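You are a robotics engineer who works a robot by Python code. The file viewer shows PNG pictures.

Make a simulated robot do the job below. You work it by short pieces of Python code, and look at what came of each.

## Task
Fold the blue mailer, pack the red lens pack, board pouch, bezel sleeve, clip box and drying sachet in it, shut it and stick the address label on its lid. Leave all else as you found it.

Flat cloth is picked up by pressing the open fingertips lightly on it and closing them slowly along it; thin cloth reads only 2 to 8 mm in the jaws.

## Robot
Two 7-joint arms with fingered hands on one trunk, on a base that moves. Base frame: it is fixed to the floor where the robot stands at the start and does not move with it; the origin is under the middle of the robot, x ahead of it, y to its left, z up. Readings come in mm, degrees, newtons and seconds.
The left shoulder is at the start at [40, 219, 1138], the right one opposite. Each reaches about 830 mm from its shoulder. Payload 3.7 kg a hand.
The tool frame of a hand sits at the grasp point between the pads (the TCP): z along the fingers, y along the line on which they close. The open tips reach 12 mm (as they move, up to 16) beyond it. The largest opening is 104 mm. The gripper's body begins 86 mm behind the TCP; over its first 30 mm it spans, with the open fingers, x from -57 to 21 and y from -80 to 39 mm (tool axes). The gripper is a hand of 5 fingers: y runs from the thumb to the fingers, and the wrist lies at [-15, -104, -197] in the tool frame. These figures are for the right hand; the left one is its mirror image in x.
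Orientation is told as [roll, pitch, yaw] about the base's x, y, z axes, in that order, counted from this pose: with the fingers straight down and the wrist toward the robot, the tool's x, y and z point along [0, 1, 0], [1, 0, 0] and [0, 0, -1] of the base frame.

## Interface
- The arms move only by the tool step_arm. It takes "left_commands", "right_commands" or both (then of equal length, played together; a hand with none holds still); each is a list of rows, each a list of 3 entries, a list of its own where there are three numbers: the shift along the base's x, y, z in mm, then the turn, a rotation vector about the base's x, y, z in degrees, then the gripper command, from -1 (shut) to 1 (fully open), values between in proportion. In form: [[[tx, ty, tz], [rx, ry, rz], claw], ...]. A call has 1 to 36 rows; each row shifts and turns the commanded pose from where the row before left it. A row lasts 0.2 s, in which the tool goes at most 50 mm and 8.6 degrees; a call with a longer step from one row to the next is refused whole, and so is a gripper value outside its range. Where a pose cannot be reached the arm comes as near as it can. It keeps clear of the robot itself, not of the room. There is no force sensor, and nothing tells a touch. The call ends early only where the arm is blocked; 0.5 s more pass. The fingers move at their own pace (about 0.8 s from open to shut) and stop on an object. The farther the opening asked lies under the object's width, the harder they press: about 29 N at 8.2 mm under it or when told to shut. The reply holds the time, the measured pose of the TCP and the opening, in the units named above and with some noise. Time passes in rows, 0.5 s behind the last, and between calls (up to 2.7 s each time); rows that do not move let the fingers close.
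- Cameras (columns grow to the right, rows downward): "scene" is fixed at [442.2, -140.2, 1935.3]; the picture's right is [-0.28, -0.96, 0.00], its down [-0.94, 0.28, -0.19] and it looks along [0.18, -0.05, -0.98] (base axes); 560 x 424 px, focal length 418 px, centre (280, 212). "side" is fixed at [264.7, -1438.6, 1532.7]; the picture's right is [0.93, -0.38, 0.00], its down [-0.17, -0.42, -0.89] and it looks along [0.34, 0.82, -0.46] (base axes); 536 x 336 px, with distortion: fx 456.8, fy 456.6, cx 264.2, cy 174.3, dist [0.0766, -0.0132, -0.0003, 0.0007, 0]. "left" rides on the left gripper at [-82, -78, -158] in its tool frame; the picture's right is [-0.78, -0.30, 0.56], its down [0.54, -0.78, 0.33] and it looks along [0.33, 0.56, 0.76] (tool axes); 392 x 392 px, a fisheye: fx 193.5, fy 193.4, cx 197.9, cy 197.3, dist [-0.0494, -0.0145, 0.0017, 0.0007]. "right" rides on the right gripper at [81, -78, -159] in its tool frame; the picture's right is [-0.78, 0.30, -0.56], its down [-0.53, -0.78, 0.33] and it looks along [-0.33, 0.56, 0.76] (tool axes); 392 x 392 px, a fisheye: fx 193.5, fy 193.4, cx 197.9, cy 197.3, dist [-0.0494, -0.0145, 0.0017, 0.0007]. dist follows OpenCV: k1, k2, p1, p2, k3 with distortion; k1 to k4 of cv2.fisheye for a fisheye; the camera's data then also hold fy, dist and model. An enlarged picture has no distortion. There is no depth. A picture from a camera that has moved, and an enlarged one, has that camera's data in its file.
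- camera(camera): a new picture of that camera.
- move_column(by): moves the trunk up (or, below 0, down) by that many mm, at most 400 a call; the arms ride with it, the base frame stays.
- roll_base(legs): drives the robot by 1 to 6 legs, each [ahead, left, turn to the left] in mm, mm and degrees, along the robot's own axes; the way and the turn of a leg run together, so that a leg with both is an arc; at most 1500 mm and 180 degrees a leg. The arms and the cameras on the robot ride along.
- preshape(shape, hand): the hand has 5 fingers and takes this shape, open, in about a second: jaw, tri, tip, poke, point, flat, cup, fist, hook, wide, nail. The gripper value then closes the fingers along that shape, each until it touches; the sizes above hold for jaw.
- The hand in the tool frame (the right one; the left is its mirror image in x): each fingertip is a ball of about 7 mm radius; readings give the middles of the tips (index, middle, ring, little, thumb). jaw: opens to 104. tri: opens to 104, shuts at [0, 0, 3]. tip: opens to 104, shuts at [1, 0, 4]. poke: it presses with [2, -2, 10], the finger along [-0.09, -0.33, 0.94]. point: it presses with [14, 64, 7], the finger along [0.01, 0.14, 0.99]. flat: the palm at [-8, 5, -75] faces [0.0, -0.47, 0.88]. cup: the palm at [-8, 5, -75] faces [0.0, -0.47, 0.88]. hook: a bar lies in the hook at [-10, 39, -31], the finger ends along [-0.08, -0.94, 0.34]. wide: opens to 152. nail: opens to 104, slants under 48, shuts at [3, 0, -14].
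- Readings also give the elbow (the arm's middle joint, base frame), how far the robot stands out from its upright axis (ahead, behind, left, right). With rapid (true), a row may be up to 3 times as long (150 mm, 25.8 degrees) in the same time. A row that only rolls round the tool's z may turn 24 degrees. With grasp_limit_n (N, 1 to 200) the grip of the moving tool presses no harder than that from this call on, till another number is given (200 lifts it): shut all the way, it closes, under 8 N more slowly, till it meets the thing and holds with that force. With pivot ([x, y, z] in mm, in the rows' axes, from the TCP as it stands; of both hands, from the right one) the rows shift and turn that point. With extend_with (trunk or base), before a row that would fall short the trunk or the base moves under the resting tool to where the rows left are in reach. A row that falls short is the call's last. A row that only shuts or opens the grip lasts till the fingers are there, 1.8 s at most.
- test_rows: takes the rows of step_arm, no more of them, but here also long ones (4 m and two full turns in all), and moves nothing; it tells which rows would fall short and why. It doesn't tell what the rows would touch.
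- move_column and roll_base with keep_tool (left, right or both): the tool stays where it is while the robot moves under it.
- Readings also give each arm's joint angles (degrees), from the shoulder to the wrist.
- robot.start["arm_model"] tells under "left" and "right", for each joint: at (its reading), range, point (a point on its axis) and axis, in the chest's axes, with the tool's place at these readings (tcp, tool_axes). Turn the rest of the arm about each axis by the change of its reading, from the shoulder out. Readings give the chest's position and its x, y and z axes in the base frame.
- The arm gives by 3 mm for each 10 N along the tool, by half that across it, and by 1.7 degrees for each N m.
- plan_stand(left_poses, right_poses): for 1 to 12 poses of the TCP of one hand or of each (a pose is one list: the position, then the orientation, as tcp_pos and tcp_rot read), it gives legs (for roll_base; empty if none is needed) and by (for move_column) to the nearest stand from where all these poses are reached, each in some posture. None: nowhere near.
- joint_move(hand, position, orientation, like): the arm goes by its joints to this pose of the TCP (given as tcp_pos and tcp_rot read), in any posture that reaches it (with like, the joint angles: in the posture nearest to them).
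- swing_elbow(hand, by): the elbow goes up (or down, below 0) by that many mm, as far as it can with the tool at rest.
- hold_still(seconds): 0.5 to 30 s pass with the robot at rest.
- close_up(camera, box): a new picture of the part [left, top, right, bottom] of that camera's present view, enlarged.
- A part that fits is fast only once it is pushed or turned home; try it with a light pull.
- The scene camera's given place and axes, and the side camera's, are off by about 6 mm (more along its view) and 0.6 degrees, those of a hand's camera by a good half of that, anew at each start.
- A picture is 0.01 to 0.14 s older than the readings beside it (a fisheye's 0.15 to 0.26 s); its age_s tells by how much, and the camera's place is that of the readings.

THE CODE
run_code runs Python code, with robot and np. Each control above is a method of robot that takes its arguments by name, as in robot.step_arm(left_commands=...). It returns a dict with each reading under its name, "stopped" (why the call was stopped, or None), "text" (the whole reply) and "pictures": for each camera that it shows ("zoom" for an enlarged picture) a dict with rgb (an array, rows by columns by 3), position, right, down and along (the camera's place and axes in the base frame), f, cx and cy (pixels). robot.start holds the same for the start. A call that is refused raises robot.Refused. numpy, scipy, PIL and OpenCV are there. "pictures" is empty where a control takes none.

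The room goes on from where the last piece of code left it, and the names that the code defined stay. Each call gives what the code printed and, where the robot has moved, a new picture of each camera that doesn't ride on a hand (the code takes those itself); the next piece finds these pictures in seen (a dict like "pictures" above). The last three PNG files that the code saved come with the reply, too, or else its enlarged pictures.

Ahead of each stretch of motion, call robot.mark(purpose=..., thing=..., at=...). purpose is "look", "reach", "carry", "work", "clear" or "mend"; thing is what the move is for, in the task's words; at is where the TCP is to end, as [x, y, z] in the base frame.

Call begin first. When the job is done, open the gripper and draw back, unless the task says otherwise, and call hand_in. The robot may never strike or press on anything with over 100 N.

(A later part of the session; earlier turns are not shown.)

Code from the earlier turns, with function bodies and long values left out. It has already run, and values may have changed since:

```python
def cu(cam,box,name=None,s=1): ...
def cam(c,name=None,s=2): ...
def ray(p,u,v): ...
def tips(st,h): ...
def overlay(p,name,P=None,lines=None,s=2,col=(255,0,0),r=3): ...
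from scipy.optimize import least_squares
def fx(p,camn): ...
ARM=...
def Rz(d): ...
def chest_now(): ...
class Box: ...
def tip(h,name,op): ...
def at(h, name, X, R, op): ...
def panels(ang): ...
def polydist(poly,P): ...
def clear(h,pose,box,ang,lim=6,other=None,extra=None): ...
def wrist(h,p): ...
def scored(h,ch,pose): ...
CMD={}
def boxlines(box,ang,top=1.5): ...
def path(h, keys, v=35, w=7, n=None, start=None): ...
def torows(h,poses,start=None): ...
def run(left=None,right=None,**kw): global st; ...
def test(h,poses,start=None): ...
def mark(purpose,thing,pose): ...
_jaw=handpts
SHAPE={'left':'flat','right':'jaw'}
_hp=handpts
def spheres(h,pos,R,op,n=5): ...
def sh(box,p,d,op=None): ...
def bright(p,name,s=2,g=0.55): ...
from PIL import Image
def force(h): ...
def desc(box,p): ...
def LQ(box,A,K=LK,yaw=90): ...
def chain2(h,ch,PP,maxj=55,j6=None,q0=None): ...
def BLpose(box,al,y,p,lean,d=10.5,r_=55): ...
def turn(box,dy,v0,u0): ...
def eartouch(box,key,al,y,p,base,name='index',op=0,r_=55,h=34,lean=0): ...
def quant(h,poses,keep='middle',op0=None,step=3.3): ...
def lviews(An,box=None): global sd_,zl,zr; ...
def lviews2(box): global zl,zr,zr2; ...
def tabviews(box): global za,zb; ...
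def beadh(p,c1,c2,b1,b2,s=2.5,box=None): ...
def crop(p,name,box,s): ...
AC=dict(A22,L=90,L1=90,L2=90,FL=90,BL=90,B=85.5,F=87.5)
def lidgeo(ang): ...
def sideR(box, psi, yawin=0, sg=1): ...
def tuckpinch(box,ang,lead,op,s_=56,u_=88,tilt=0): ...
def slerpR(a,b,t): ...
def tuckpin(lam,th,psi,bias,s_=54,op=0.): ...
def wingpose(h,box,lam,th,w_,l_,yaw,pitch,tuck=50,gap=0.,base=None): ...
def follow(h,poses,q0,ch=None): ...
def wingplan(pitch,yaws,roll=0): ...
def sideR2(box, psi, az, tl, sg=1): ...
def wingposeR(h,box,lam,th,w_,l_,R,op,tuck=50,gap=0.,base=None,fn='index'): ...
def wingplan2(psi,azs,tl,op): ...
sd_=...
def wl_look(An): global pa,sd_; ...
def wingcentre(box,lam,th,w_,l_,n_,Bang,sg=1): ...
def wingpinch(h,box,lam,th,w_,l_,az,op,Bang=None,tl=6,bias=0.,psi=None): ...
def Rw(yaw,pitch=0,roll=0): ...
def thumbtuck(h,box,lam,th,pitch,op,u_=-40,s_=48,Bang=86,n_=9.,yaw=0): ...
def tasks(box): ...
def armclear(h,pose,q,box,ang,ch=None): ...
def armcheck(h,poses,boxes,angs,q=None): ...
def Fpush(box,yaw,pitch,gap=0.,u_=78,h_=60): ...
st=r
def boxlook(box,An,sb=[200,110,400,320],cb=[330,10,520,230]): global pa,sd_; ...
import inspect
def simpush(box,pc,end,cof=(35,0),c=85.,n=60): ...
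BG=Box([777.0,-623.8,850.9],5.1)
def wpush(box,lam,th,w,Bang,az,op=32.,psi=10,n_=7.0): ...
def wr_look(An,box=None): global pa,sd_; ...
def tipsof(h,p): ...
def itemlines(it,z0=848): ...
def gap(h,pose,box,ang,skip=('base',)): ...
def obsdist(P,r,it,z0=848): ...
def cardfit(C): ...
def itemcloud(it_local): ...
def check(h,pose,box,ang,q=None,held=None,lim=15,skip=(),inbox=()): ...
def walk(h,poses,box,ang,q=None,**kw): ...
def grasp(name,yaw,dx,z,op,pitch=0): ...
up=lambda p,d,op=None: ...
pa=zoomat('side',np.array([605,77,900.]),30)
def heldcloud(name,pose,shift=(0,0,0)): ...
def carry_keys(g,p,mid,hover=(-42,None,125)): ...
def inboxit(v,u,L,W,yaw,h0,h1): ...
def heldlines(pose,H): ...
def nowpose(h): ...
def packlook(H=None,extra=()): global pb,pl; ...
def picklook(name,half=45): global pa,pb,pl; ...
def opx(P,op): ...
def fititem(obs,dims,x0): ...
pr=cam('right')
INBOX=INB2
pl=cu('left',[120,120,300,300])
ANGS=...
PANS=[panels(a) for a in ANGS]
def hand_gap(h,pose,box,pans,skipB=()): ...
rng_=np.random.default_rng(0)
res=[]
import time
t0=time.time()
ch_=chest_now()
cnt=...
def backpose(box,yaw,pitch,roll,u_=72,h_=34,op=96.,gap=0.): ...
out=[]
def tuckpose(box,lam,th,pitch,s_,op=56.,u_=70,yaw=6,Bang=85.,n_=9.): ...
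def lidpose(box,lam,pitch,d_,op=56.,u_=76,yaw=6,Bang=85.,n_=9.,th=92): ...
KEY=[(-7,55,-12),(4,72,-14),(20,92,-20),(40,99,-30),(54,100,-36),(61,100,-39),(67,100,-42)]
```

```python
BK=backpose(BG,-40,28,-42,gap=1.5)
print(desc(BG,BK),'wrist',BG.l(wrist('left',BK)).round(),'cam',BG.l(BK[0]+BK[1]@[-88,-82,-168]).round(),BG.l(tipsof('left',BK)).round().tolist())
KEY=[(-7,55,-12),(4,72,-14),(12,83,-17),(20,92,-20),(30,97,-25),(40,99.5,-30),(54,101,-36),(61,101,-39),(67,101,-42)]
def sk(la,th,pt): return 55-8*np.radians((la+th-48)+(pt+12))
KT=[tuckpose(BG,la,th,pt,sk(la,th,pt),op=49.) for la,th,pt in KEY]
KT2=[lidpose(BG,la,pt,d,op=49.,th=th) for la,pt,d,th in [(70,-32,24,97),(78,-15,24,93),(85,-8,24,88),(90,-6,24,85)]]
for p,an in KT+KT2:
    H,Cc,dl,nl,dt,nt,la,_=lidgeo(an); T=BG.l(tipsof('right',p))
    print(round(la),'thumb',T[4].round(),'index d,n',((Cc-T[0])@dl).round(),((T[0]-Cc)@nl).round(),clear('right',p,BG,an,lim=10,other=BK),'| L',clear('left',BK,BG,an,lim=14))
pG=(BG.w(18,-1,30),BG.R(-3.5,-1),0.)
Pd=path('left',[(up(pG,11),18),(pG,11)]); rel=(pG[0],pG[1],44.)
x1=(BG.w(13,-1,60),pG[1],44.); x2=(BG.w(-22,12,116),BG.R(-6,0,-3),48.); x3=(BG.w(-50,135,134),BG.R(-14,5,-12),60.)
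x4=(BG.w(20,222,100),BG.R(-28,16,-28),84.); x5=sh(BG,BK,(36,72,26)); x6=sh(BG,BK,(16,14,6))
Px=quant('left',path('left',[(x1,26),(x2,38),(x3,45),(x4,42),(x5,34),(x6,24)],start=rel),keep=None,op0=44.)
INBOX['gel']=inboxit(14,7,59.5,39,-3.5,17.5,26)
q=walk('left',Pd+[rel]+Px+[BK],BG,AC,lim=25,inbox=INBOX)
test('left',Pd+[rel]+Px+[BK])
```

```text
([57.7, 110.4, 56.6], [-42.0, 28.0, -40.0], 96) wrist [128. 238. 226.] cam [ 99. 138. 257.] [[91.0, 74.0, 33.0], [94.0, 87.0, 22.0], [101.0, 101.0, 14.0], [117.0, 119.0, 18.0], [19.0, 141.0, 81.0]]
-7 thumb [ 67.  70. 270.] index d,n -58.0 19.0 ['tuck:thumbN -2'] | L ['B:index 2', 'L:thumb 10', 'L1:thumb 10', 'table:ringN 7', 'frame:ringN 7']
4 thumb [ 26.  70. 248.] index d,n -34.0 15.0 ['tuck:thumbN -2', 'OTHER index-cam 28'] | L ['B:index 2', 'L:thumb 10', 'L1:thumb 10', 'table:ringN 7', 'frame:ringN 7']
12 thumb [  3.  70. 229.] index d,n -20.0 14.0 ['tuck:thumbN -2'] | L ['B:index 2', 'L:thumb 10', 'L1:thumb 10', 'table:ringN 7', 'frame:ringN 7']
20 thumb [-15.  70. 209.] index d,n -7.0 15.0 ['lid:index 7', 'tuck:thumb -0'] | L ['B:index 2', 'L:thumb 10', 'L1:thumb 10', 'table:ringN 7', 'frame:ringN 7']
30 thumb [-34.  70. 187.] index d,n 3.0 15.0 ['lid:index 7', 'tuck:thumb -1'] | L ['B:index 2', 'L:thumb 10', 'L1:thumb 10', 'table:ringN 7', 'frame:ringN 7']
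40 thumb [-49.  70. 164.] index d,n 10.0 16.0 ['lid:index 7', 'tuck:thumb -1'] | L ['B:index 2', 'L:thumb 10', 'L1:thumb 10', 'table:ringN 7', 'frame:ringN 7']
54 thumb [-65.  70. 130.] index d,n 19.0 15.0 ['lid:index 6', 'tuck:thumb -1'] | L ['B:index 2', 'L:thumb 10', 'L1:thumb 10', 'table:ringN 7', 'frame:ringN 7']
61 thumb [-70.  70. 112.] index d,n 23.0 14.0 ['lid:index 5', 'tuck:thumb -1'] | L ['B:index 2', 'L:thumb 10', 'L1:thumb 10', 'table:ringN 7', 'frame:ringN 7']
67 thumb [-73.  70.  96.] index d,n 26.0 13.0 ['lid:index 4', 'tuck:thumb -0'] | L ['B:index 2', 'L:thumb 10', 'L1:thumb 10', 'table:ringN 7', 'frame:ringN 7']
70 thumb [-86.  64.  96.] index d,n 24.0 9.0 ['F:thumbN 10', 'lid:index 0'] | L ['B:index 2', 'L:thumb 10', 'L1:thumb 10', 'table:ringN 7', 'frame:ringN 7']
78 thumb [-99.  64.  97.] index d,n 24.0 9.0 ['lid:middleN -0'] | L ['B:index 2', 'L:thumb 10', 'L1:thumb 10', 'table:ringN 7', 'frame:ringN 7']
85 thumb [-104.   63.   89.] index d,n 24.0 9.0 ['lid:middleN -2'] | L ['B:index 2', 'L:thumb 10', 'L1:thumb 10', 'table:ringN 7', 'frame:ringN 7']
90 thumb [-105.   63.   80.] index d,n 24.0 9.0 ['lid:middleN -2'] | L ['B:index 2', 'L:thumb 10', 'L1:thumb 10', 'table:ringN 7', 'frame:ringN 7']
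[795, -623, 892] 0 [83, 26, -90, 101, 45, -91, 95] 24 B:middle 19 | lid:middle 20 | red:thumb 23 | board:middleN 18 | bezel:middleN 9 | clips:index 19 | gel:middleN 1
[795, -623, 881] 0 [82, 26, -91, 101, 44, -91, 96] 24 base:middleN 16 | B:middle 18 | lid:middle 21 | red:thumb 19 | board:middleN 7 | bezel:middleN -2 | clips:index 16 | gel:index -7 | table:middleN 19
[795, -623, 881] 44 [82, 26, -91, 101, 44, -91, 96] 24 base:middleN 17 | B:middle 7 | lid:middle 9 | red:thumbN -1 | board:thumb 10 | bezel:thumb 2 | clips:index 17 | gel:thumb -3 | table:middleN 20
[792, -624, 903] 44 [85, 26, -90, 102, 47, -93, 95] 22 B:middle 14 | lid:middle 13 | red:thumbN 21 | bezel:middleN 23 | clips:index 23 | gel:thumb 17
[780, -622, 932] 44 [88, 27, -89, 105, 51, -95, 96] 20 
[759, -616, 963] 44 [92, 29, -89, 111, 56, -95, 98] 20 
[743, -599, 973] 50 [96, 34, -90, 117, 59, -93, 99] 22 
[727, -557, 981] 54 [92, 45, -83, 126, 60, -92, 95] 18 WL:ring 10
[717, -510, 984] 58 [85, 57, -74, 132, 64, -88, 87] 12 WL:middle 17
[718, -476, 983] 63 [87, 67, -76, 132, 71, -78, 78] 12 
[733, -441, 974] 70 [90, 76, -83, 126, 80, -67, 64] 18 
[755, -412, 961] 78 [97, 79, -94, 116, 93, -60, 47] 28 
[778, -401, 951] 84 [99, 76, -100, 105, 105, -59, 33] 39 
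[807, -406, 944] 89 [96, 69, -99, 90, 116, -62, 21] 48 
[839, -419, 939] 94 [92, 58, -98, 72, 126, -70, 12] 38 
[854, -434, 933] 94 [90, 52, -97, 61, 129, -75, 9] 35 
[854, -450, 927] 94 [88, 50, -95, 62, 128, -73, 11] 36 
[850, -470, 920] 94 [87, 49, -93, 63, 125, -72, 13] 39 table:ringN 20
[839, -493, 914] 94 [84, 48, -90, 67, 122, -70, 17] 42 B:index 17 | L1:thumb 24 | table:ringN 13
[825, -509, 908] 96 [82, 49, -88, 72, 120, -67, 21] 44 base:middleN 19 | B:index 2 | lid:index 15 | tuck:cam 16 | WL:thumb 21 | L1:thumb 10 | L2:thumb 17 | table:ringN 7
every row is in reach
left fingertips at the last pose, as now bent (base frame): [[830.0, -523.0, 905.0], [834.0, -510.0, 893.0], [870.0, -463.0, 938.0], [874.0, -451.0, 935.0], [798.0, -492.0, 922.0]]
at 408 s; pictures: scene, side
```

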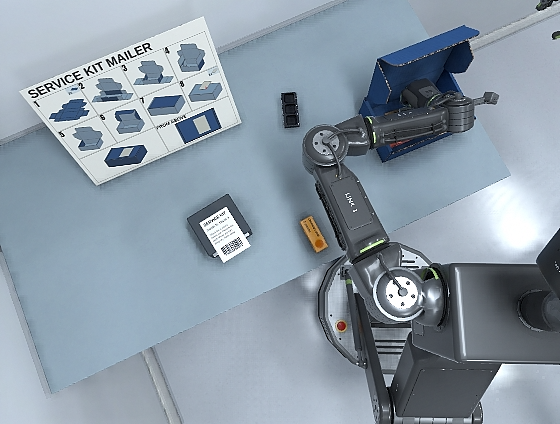

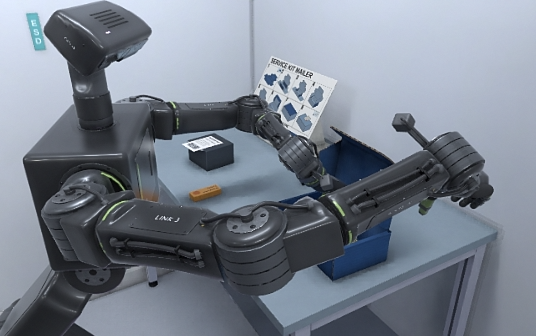

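```python
UT=58
def tp(la,th,pt,box=None,op=49.,Bang=85.,ds=0.): return tuckpose(box or BG,la,th,pt,sk(la,th,pt)+ds,op=op,u_=UT,yaw=2,Bang=Bang)
KT=[tp(*k) for k in KEY]
x1=(BG.w(13,-1,60),pG[1],44.); x2=(BG.w(-26,12,116),BG.R(-6,0,-3),48.); x3=(BG.w(-58,135,134),BG.R(-14,5,-10),58.)
x4=(BG.w(20,222,100),BG.R(-28,16,-28),84.); x5=sh(BG,BK,(34,66,24)); x6=sh(BG,BK,(12,8,4))
Px=quant('left',path('left',[(x1,26),(x2,38),(x3,45),(x4,42),(x5,34),(x6,24)],start=rel),keep=None,op0=44.)
Px=Px[:-1]+[x6]
H0=up(KT[0][0],22)
PR=path('right',[((BG.w(70,-120,318),BG.R(3,-11,10),52.),36),(H0,32)])
PR=quant('right',PR,keep=None); PR[-1]=H0
nl_=len(Px); PRf=[CMD['right']]*(nl_-len(PR))+PR
print(nl_,len(PR))
for a,b in zip(Px,PRf): print(clear('left',a,BG,AC,lim=15,other=b),clear('right',b,BG,AC,lim=20))
r_=robot.test_rows(left_commands=torows('left',Pd+[rel]+Px+[BK]*9),right_commands=torows('right',[CMD['right']]*3+PRf+[k[0] for k in KT])); print(r_['text'])
```

```text
16 11
['B:middle 14', 'lid:middle 13'] []
[] []
[] []
[] []
[] []
[] []
[] []
[] []
[] []
[] []
[] []
[] []
[] []
[] ['tuck:thumbN 19']
[] ['tuck:thumbN 16']
['B:index 14', 'table:ringN 11', 'frame:ringN 11'] ['tuck:thumbN 14']
every row is in reach
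left fingertips at the last pose, as now bent (base frame): [[830.0, -523.0, 905.0], [834.0, -510.0, 893.0], [870.0, -463.0, 939.0], [874.0, -451.0, 935.0], [798.0, -492.0, 922.0]]
right fingertips at the last pose, as now bent (base frame): [[748.0, -557.0, 992.0], [750.0, -574.0, 991.0], [750.0, -591.0, 994.0], [746.0, -606.0, 1006.0], [697.0, -570.0, 945.0]]
at 408 s; pictures: scene, side
```

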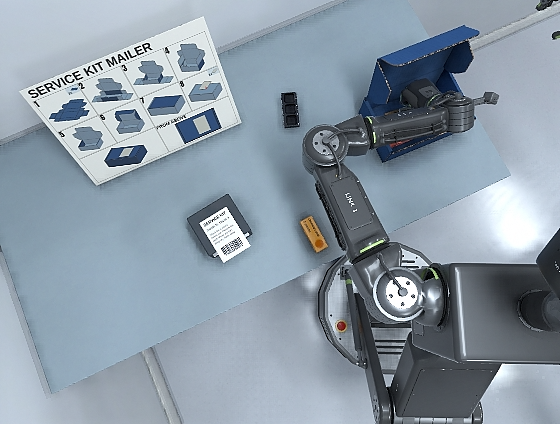

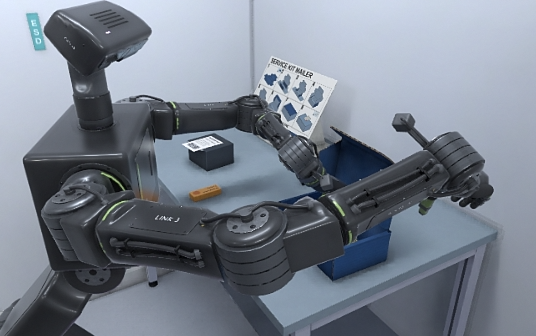

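```python
mark('carry','drying sachet',pG)
if run(left=Pd+[rel]):
    mark('reach','lid of the mailer',H0)
    run(left=Px,right=PRf,grasp_limit_n=200)
def closelook(An,box=None,sb=[250,90,450,300],cb=[345,10,515,180],hand=True):
    global pa,sd_,pl,pr
    box=box or BG
    print('R',(force('right')@Rz(box.yaw)).round(),'L',(force('left')@Rz(box.yaw)).round())
    print('Rtips',box.l(tips(st,'right')).round(1)[[0,1,4]].tolist(),'Ltips',box.l(tips(st,'left')).round(1)[[0,1,4]].tolist())
    pa=fx(cu('scene',cb),'scene'); overlay(pa,'a.png',lines=boxlines(box,An,0),s=2)
    sd_=fx(cu('side',sb),'side'); overlay(sd_,'b.png',lines=boxlines(box,An,0),s=2)
    pl=cam('left'); pr=cam('right')
    bright(pl,'l.png',2); bright(pr,'r.png',2)
    im=Image.new('RGB',(1568,784)); im.paste(Image.open('l.png'),(0,0)); im.paste(Image.open('r.png'),(784,0)); 
    import os; os.remove('l.png'); os.remove('r.png'); im.save('c.png')
closelook(AC)
```

```text
clock 409.3 rows 3
left tcp [795.5, -620.8, 883.6] off [0.5 2.4 2.7] rot off 0.5 open 50.3 q [81, 27, -89, 102, 43, -92, 95]
right tcp [832.0, -888.1, 1105.3] off [ 1.1  2.  -0.6] rot off 0.3 open 54.6 q [102, 37, -89, 58, 123, -58, -5]
left joints allow a turn about the tool's z of: [190.0, -110.0]
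clock 413.9 rows 16
left tcp [834.8, -498.6, 912.2] off [-1.1  1.1  0.7] rot off 0.2 open 96.9 q [75, 48, -73, 69, 111, -75, 22]
right tcp [870.2, -552.8, 1152.4] off [0.8 3.4 0.3] rot off 0.4 open 49.0 q [119, -8, -99, 57, 87, -59, 47]
left joints allow a turn about the tool's z of: [60.0, -90.0]
right joints allow a turn about the tool's z of: [30.0, -60.0]
R [ 7. 22.  2.] L [-7.  8.  4.]
Rtips [[129.8, 69.3, 303.7], [130.5, 52.2, 304.2], [67.9, 61.1, 291.6]] Ltips [[100.7, 80.3, 38.3], [104.9, 94.1, 27.7], [28.9, 151.0, 85.7]]
at 414 s; pictures: scene, side, a.png, b.png, c.png
```

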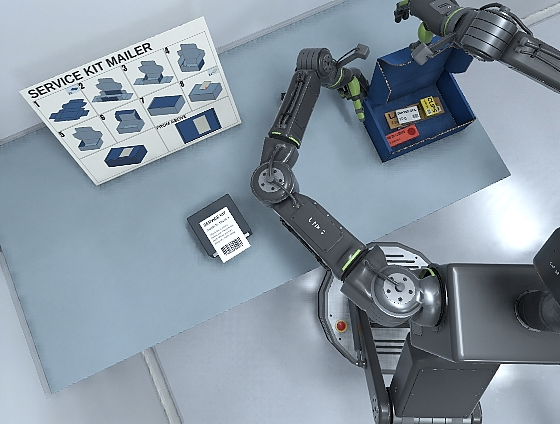

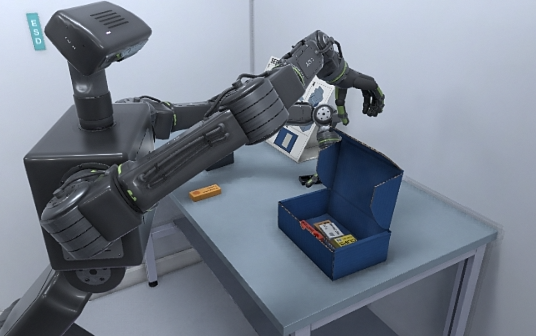

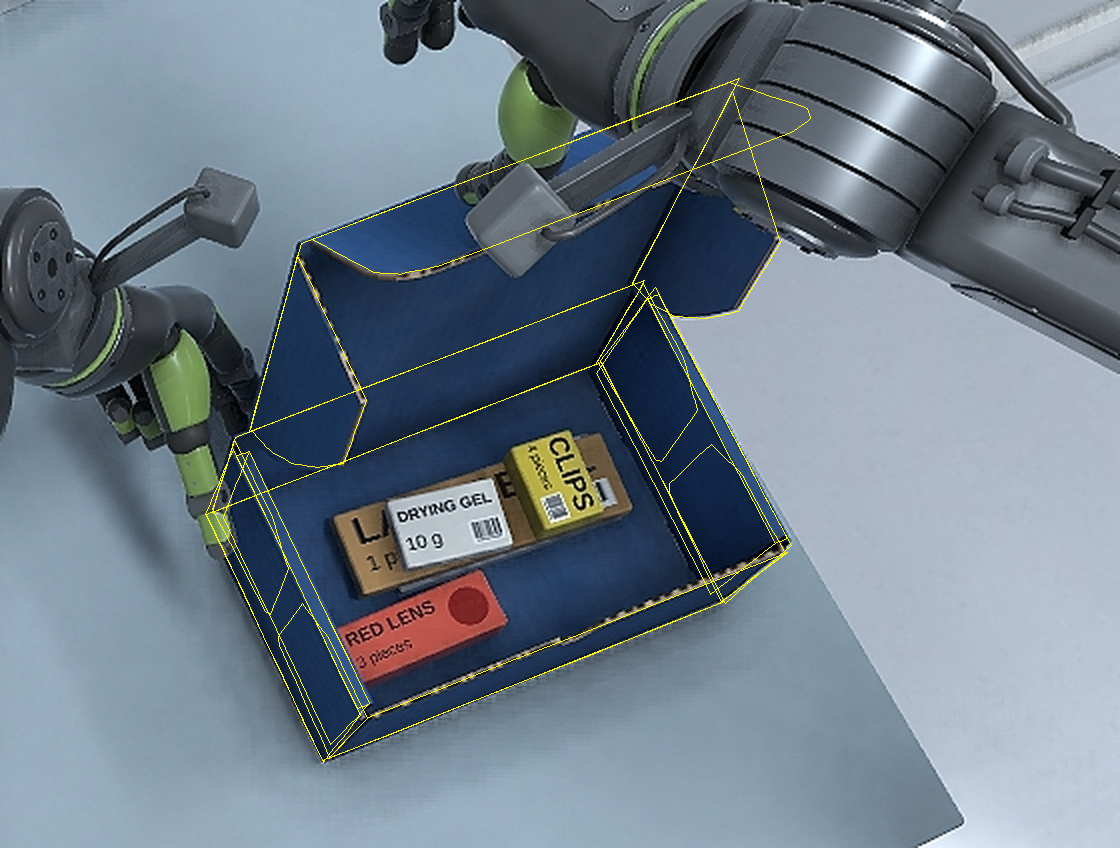

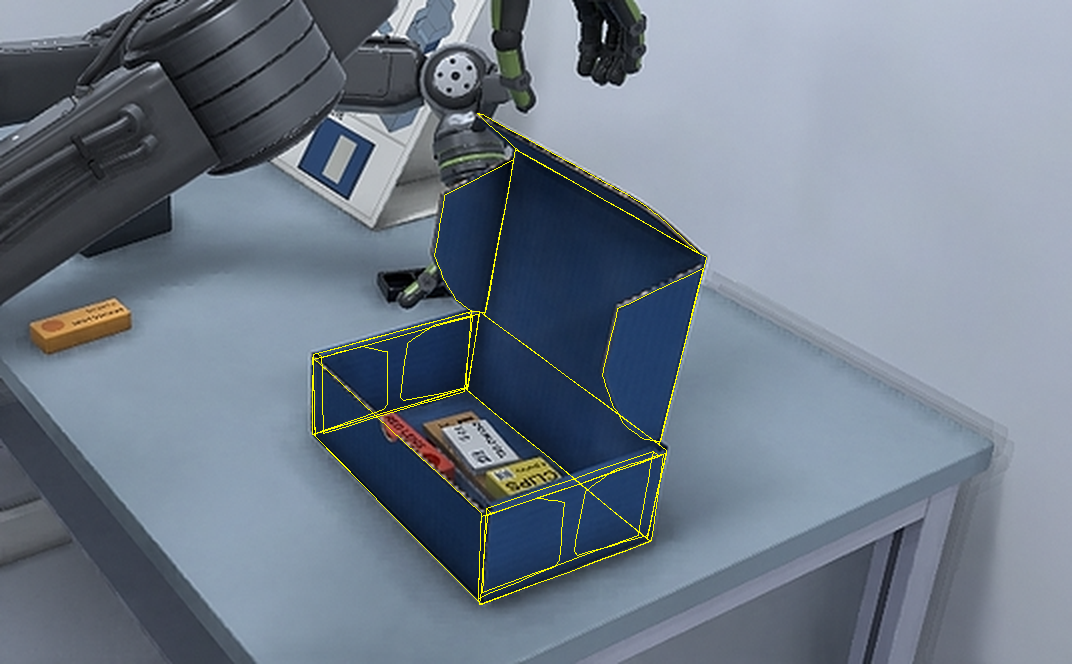

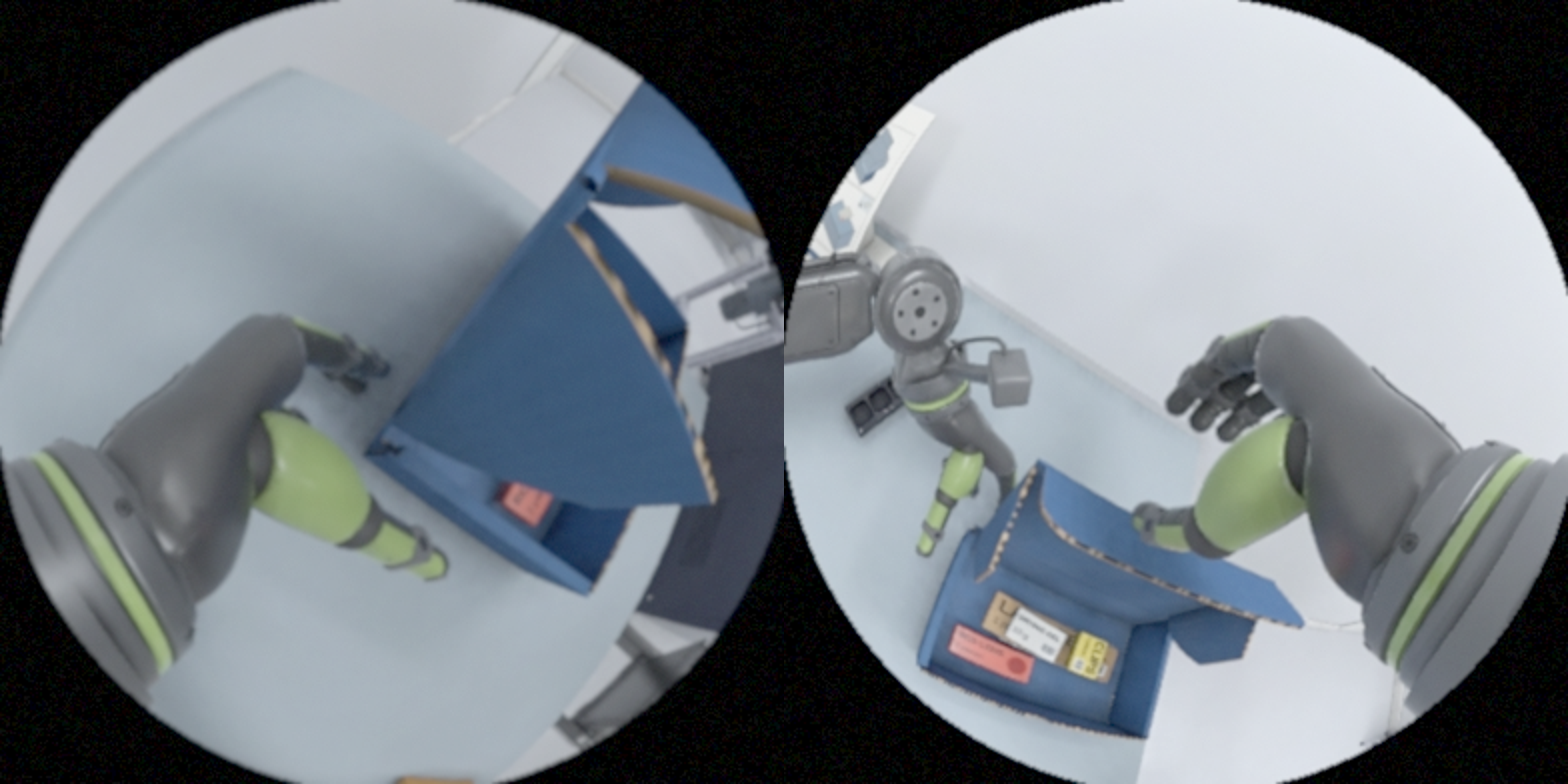

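```python
KT=[tp(*k) for k in KEY]
PR=path('right',[(KT[0][0],12)]+[(k[0],16,4) for k in KT[1:5]])
PLb=path('left',[(BK,8)])
print(len(PR),len(PLb))
mark('work','lid of the mailer',PR[-1])
run(left=PLb,right=PR)
closelook(KT[4][1])
```

```text
10 2
clock 416.4 rows 10
left tcp [824.0, -507.6, 908.9] off [-0.6  1.1  1.4] rot off 0.2 open 96.9 q [74, 48, -73, 72, 110, -73, 24]
right tcp [764.6, -561.6, 1055.5] off [-1.4  4.   1.7] rot off 0.5 open 50.1 q [112, 8, -101, 108, 44, -66, 93]
left joints allow a turn about the tool's z of: [70.0, -100.0]
right joints allow a turn about the tool's z of: [120.0, -50.0]
R [-4. 27.  6.] L [-6.  7.  7.]
Rtips [[22.6, 69.8, 213.6], [23.2, 52.6, 214.0], [-36.8, 60.6, 188.2]] Ltips [[89.1, 72.6, 35.1], [93.3, 86.1, 24.4], [17.4, 143.0, 82.4]]
at 416 s; pictures: scene, side, a.png, b.png, c.png
```

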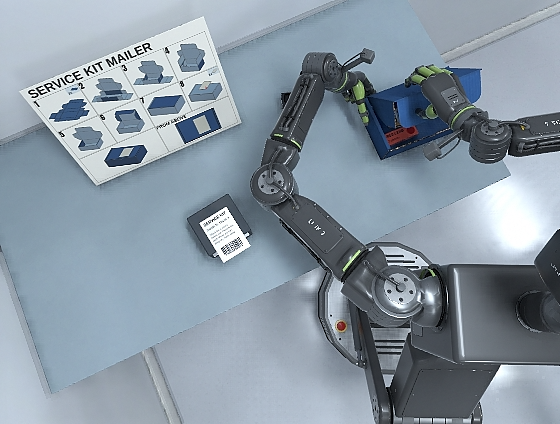

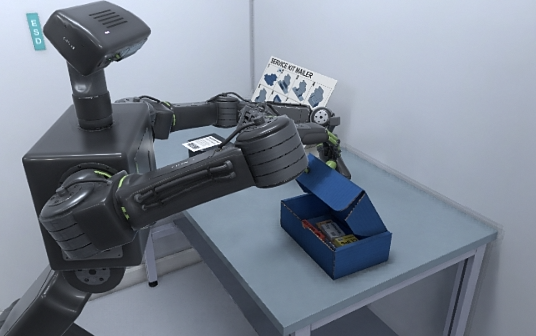

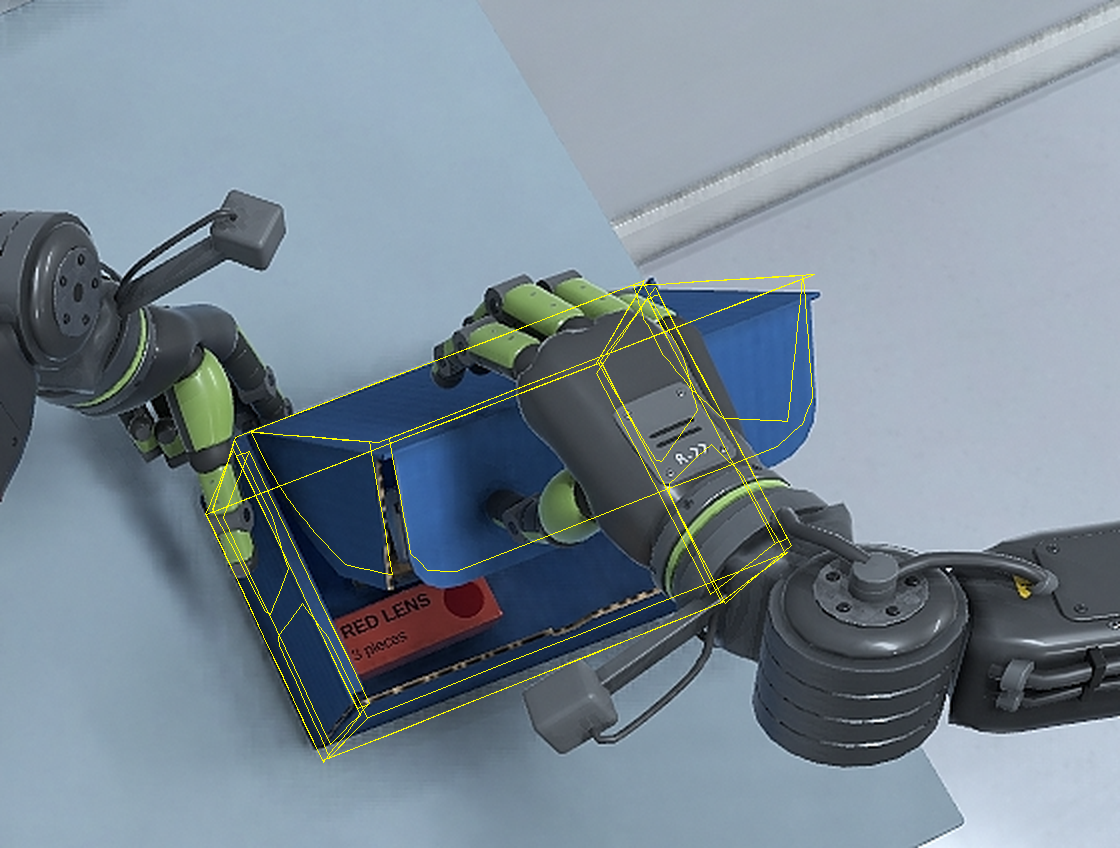

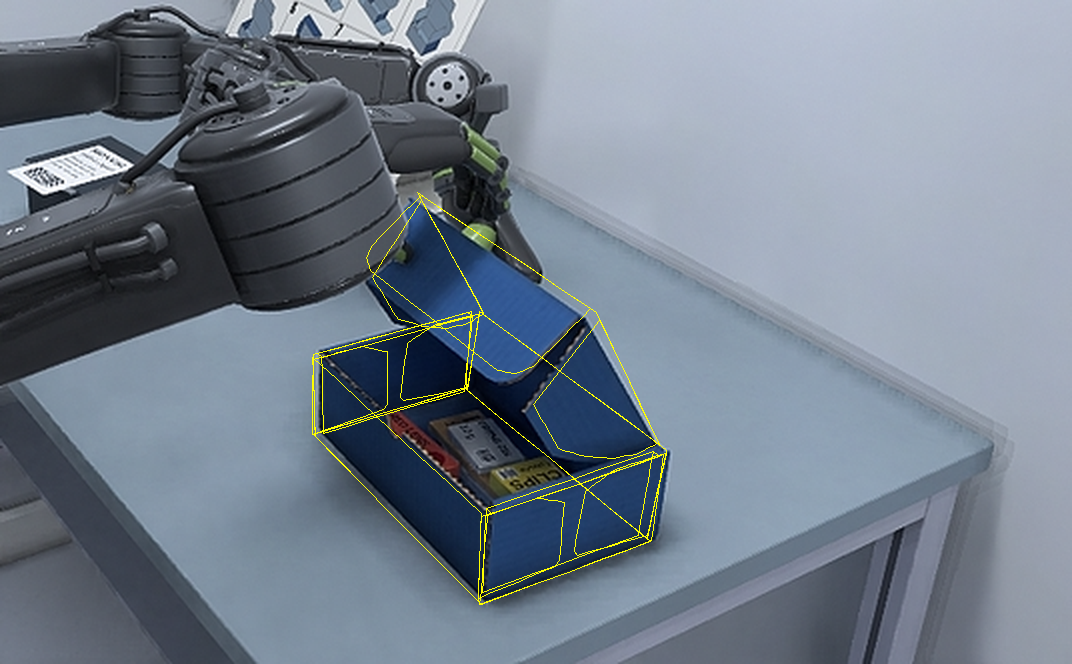

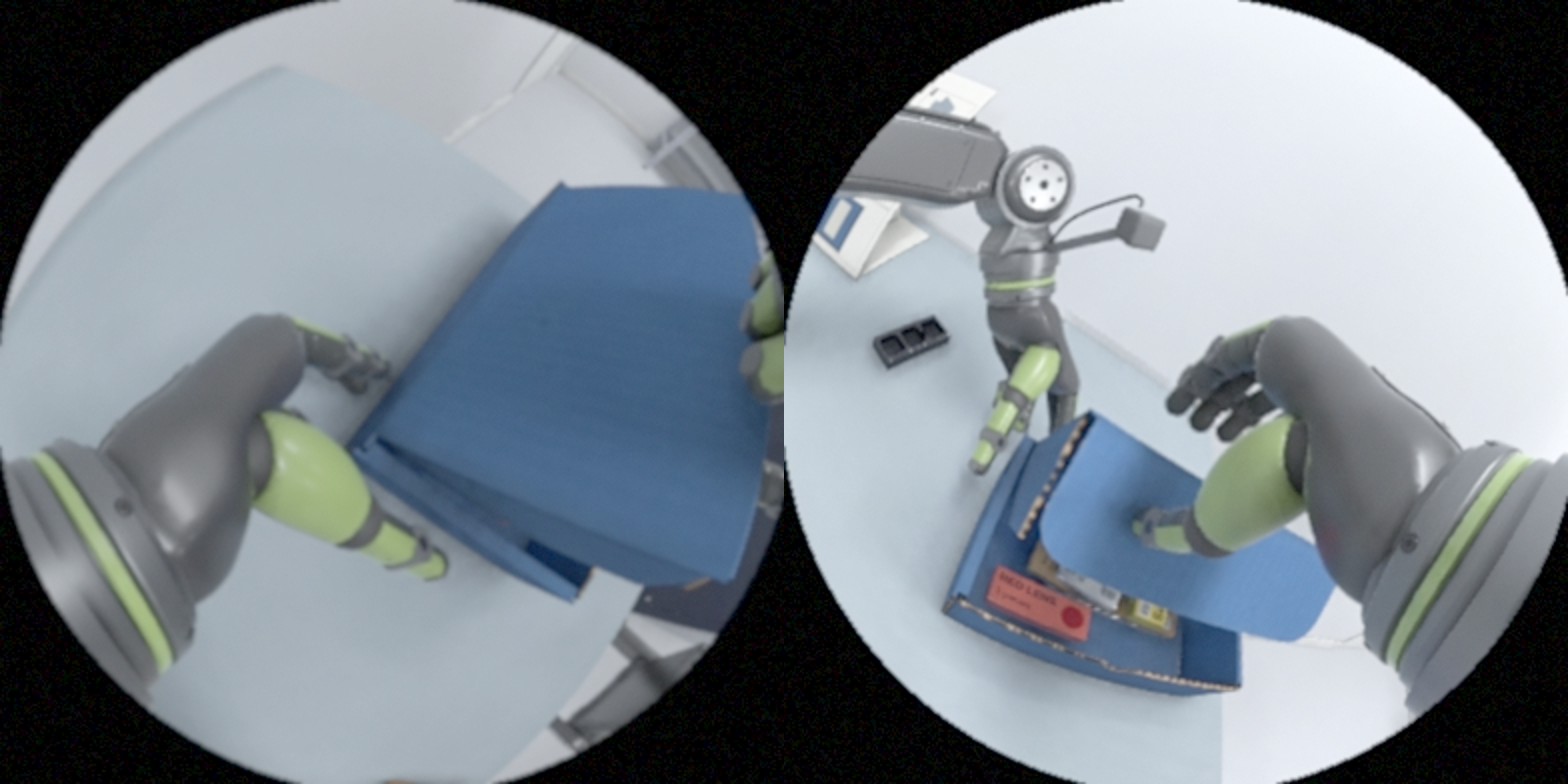

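```python
def fitedges(obs,box,ang,free=(),movebox=True):
    # obs: (picture,u,v,panel,i) a corner, or (picture,u,v,panel,i,j) a point on that edge; u,v at scale 2
    x0=np.r_[box.O[:2],box.yaw,[ang[k] for k in free]]
    def f(x):
        b=Box([x[0],x[1],box.O[2]],x[2]); PN=panels(dict(ang,**dict(zip(free,x[3:])))); r=[]
        for o in obs:
            p,u,v,n=o[:4]; O,d=ray(p,u/2,v/2); A=b.w(PN[n][o[4]])
            if len(o)==5: e=(A-O)-d*((A-O)@d); r+=[e@p['right'],e@p['down']]
            else: nn=np.cross(d,b.w(PN[n][o[5]])-A); r.append((A-O)@nn/np.linalg.norm(nn))
        r+=list((x[:3]-x0[:3])*(0.02 if movebox else 100)); r+=list((x[3:]-x0[3:])*0.02)
        return np.array(r)
    so=least_squares(f,x0,loss='soft_l1'); x=so.x; b=Box([x[0],x[1],box.O[2]],x[2]); an=dict(ang,**dict(zip(free,map(float,x[3:]))))
    H,Cc,dl,nl,dt,nt,la,_=lidgeo(an); T=b.l(tips(st,'right'))
    print('fit',x.round(1).tolist(),'res',so.fun[:-len(x)].round(1).tolist())
    print('lam %.1f tuck %.1f tip'%(la,an['tuck']),(Cc+73*dt)[[0,2]].round(1),'thumb s,n',((T[4]-Cc)@dt).round(1),((T[4]-Cc)@nt).round(1),'index d,n',((Cc-T[0])@dl).round(1),((T[0]-Cc)@nl).round(1),'shift',BG.l(b.O).round(1))
    return b,an
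pa=fx(cu('scene',[360,50,500,170]),'scene'); bright(pa,'a.png',2)
sd_=fx(cu('side',[270,140,410,290]),'side'); bright(sd_,'b.png',2)
```

```text
at 416 s; pictures: a.png, b.png
```

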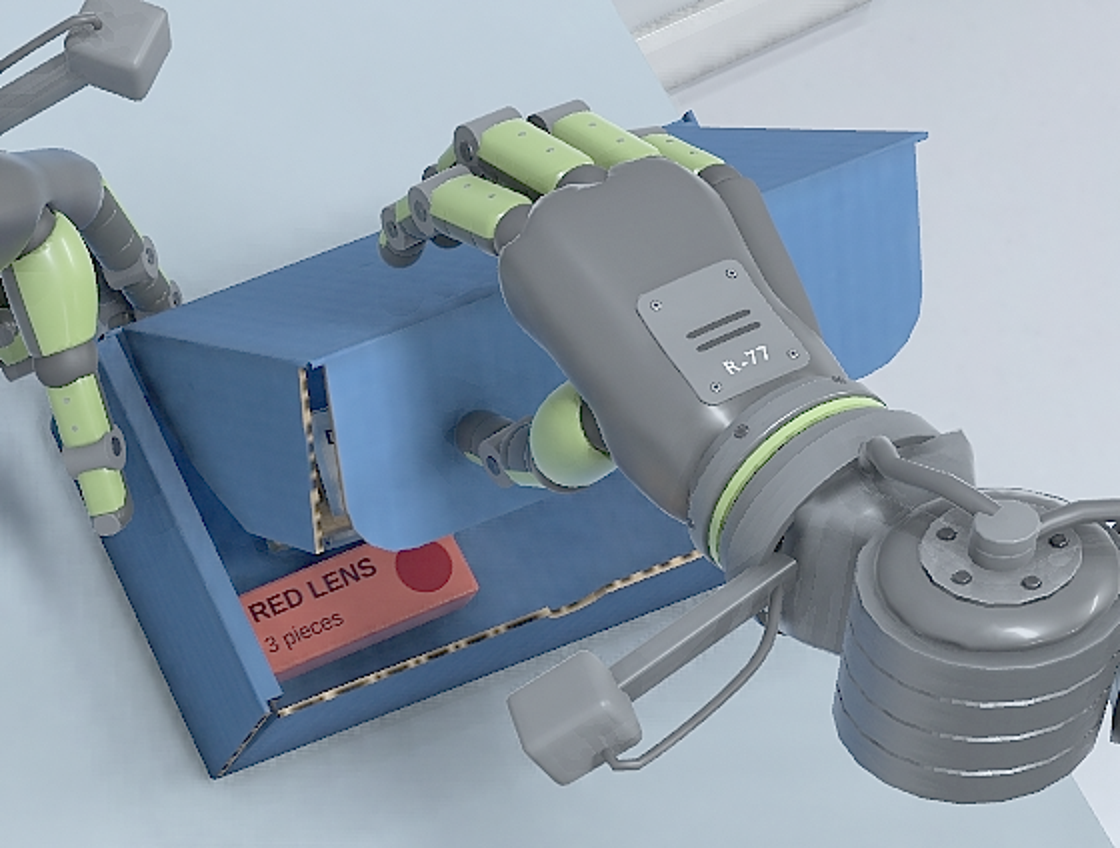

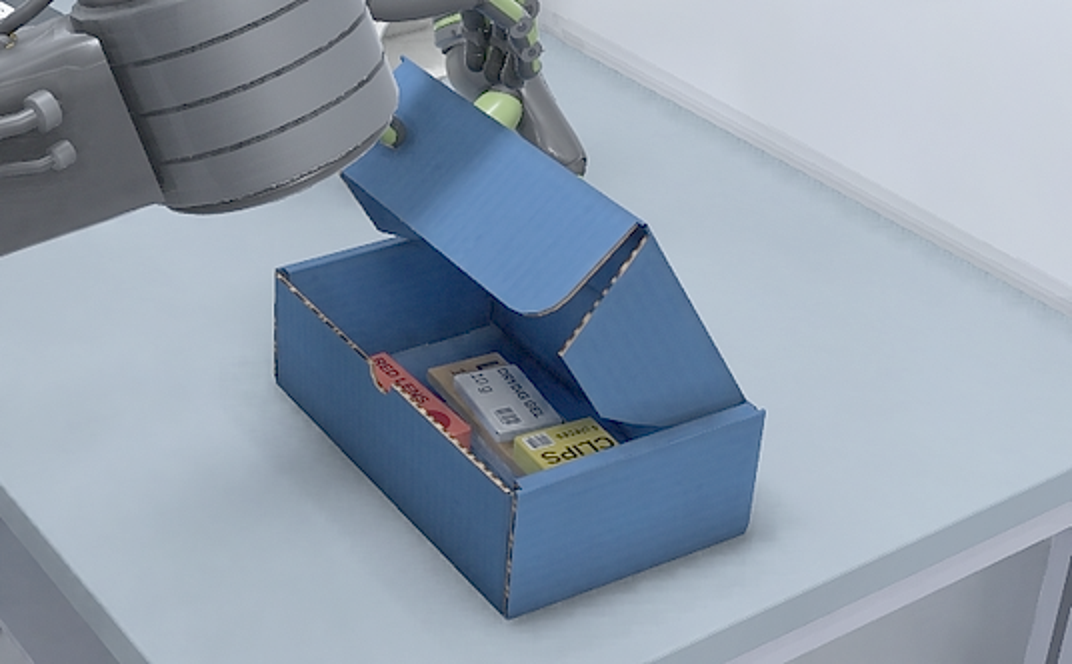

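```python
obs=[(pa,926,134,'lid',3),(pa,308,365,'lid',2),(pa,278,713,'F',2),(pa,217,776,'base',3),(pa,690,115,'B',3),(pa,106,335,'B',2),(pa,318,553,'WL',5),
 (pa,460,529,'tuck',4,5),(pa,520,505,'tuck',4,5),(pa,400,675,'F',2,3),(pa,670,563,'F',2,3),
 (sd_,646,225,'lid',3),(sd_,403,59,'lid',2),(sd_,514,492,'F',3),(sd_,278,272,'F',2),(sd_,507,615,'base',0),(sd_,561,355,'WR',5),(sd_,400,220,'tuck',4,5),(sd_,480,286,'tuck',4,5),(sd_,750,408,'B',3)]
B1_,A1=fitedges(obs,BG,KT[4][1],free=('lid','tuck','B','F','WL','WR'))
overlay(pa,'a.png',lines=boxlines(B1_,A1,0),s=2); overlay(sd_,'b.png',lines=boxlines(B1_,A1,0),s=2)
print(B1_.l(tips(st,'left')).round(1))
```

```text
fit [783.3, -623.4, 4.5, 31.9, 98.0, 90.8, 88.2, 93.4, 94.7] res [0.7, 0.4, 0.2, 0.7, -0.2, 0.1, -1.1, 0.9, -1.1, 1.5, -1.0, 0.6, -0.3, -0.9, -0.2, 0.2, -2.9, -0.1, 0.4, 0.8, -0.5, -1.1, -1.3, 0.9, 0.1, 1.8, 0.9, 2.9, 0.2, -0.2, -0.0, -0.4, 4.0, 1.3]
lam 32.7 tuck 98.0 tip [-61.1 156.3] thumb s,n 39.0 12.8 index d,n 3.5 23.2 shift [ 6.3 -0.2  0. ]
[[ 82.1  73.6  35.1]
 [ 86.1  87.1  24.4]
 [ 89.5 151.9  82.8]
 [ 95.  163.6  81.9]
 [  9.6 143.3  82.4]]
at 416 s; pictures: a.png, b.png
```

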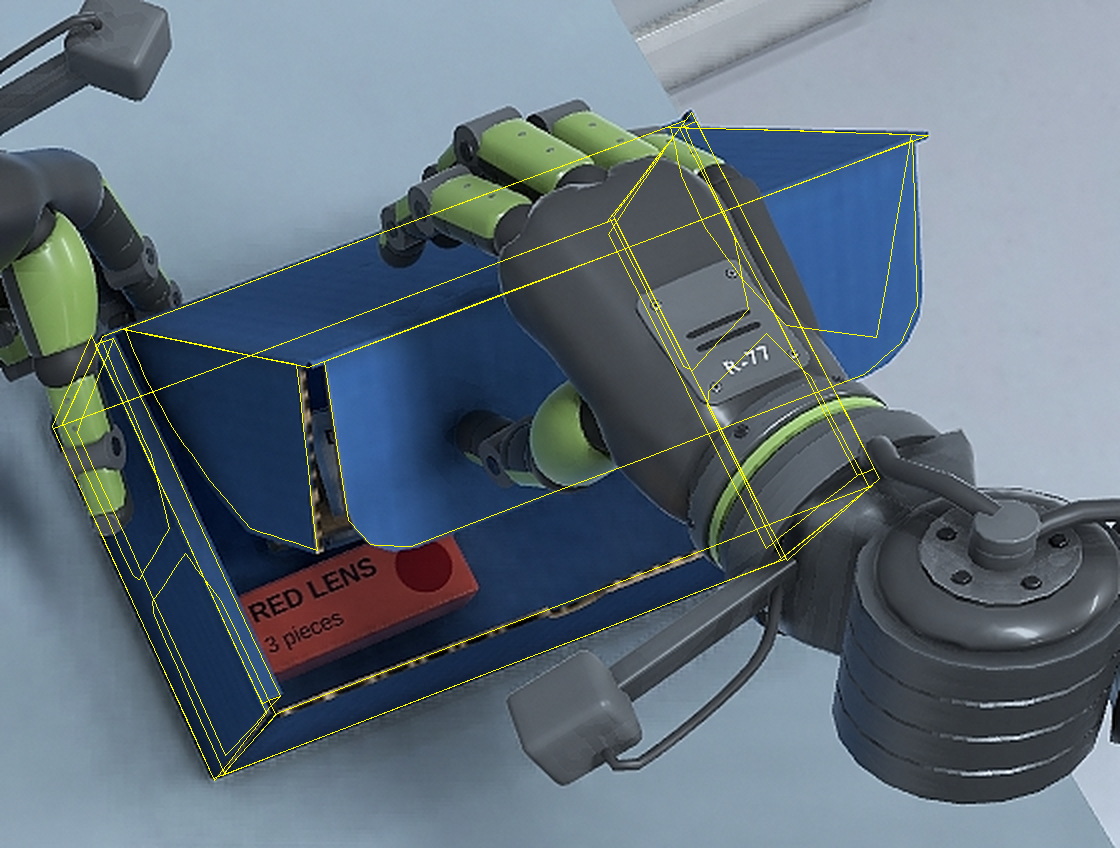

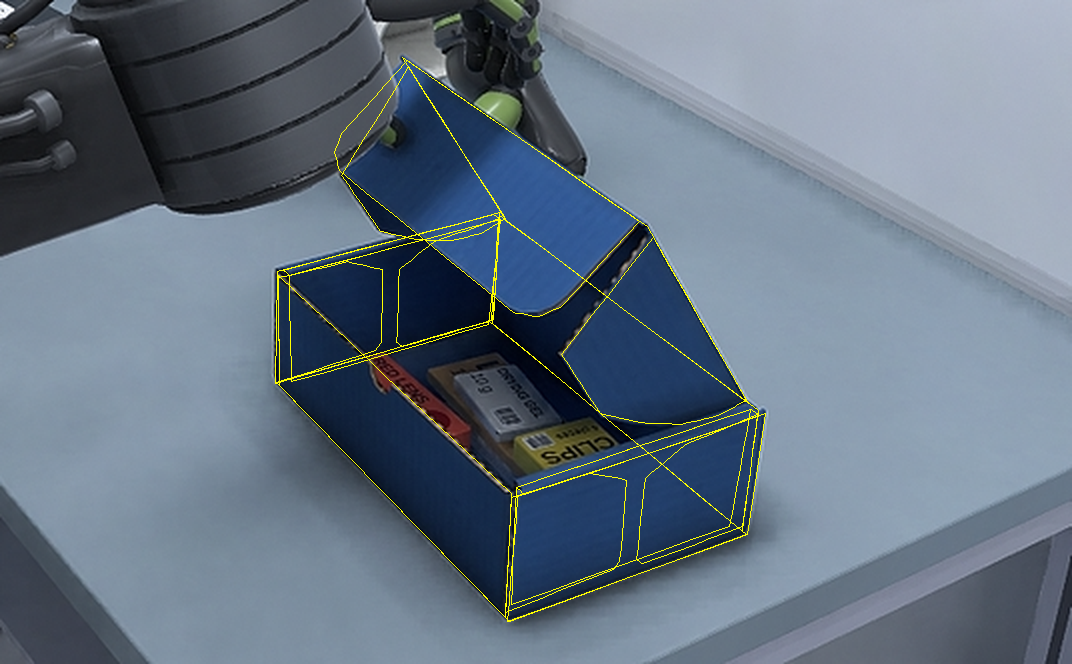

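```python
def effsn(box,an):
    H,Cc,dl,nl,dt,nt,la,_=lidgeo(an); T=box.l(tipsof('right',CMD['right'])); return (T[4]-Cc)@dt,(T[4]-Cc)@nt,T[4][1],la+an['tuck']+desc(box,CMD['right'])[1][1]
s0,n0,u0,rel0=effsn(B1_,A1); print(s0,n0,u0,rel0,desc(B1_,CMD['right']))
def tq(box,an0,la,th,pt,Bang=None,op=49.,ds=0,dn=0):
    Bang=Bang or an0['B']; s_=s0-7*np.radians(la+th+pt-rel0)+ds
    p,an=tuckpose(box,la,th,pt,s_,op=op,u_=u0,yaw=2.6,Bang=Bang,n_=n0+dn); an['F']=an0['F']; return p,an
def show(p,an,box):
    H,Cc,dl,nl,dt,nt,la,_=lidgeo(an); T=box.l(tipsof('right',p))
    print(round(la),round(an['tuck']),'tip',(Cc+73*dt)[[0,2]].round(1),'thumb',T[4].round(),'s',((T[4]-Cc)@dt).round(),'index d,n',((Cc-T[0])@dl).round(),((T[0]-Cc)@nl).round(),clear('right',p,box,an,lim=8,other=BK))
KQ=[tq(B1_,A1,la,th,pt) for la,th,pt in [(42,99.5,-26),(52,101,-27),(58,103,-28),(62,104,-28),(68,104,-28)]]
for p,an in KQ: show(p,an,B1_)
```

```text
37.3748587989398 9.900117028849335 57.789251402867194 105.76590148660028 ([-12.7, 59.0, 202.9], [-0.0, -25.0, 3.0], 49)
42 100 tip [-70.6 132.1] thumb [-55.  58. 167.] s 36.0 index d,n 14.0 23.0 ['tuck:thumb 0']
52 101 tip [-76.2 104.9] thumb [-68.  58. 143.] s 35.0 index d,n 24.0 20.0 ['tuck:thumb 0']
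58 103 tip [-75.9  88. ] thumb [-73.  58. 128.] s 34.0 index d,n 30.0 19.0 ['tuck:thumb 0']
62 104 tip [-75.1  77.1] thumb [-75.  58. 118.] s 33.0 index d,n 34.0 17.0 ['tuck:thumb 0']
68 104 tip [-74.3  61.3] thumb [-78.  58. 103.] s 33.0 index d,n 39.0 13.0 ['lid:middle 5', 'tuck:thumb 0']
at 416 s; pictures: none, as the robot has not moved
```

```python
KQ=[tq(B1_,A1,la,th,pt) for la,th,pt in [(42,99.5,-26),(52,101,-27),(57.5,102,-28)]]
PR=path('right',[(k[0],14,4) for k in KQ])
mark('work','lid of the mailer',PR[-1])
run(right=PR)
def look2(box=None,an=None):
    global pa,sd_,pr,pl
    pa=fx(cu('scene',[360,55,500,175]),'scene'); bright(pa,'a.png',2)
    sd_=fx(cu('side',[270,160,410,290]),'side'); bright(sd_,'b.png',2)
    pr=cu('right',[40,150,260,370]); bright(pr,'c.png',2.5)
look2()
print(B1_.l(tips(st,'right')).round(1),B1_.l(tips(st,'left')).round(1))
```

```text
clock 417.9 rows 5
left tcp [824.2, -507.5, 908.9] off [-0.4  1.2  1.4] rot off 0.2 open 96.9 q [73, 48, -73, 72, 110, -73, 24]
right tcp [732.5, -565.3, 998.2] off [-0.5  2.9  0.6] rot off 0.5 open 49.6 q [106, 8, -107, 118, 30, -74, 105]
right joints allow a turn about the tool's z of: [90.0, -140.0]
[[-17.2  69.  157.8]
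 [-16.5  51.9 158.3]
 [-16.2  36.8 162.6]
 [-21.2  20.5 174.7]
 [-74.7  61.9 129.4]] [[ 82.4  73.7  35.2]
 [ 86.5  87.3  24.4]
 [ 89.5 152.1  82.9]
 [ 95.  163.8  82.1]
 [  9.7 143.2  82.3]]
at 418 s; pictures: scene, side, a.png, b.png, c.png
```

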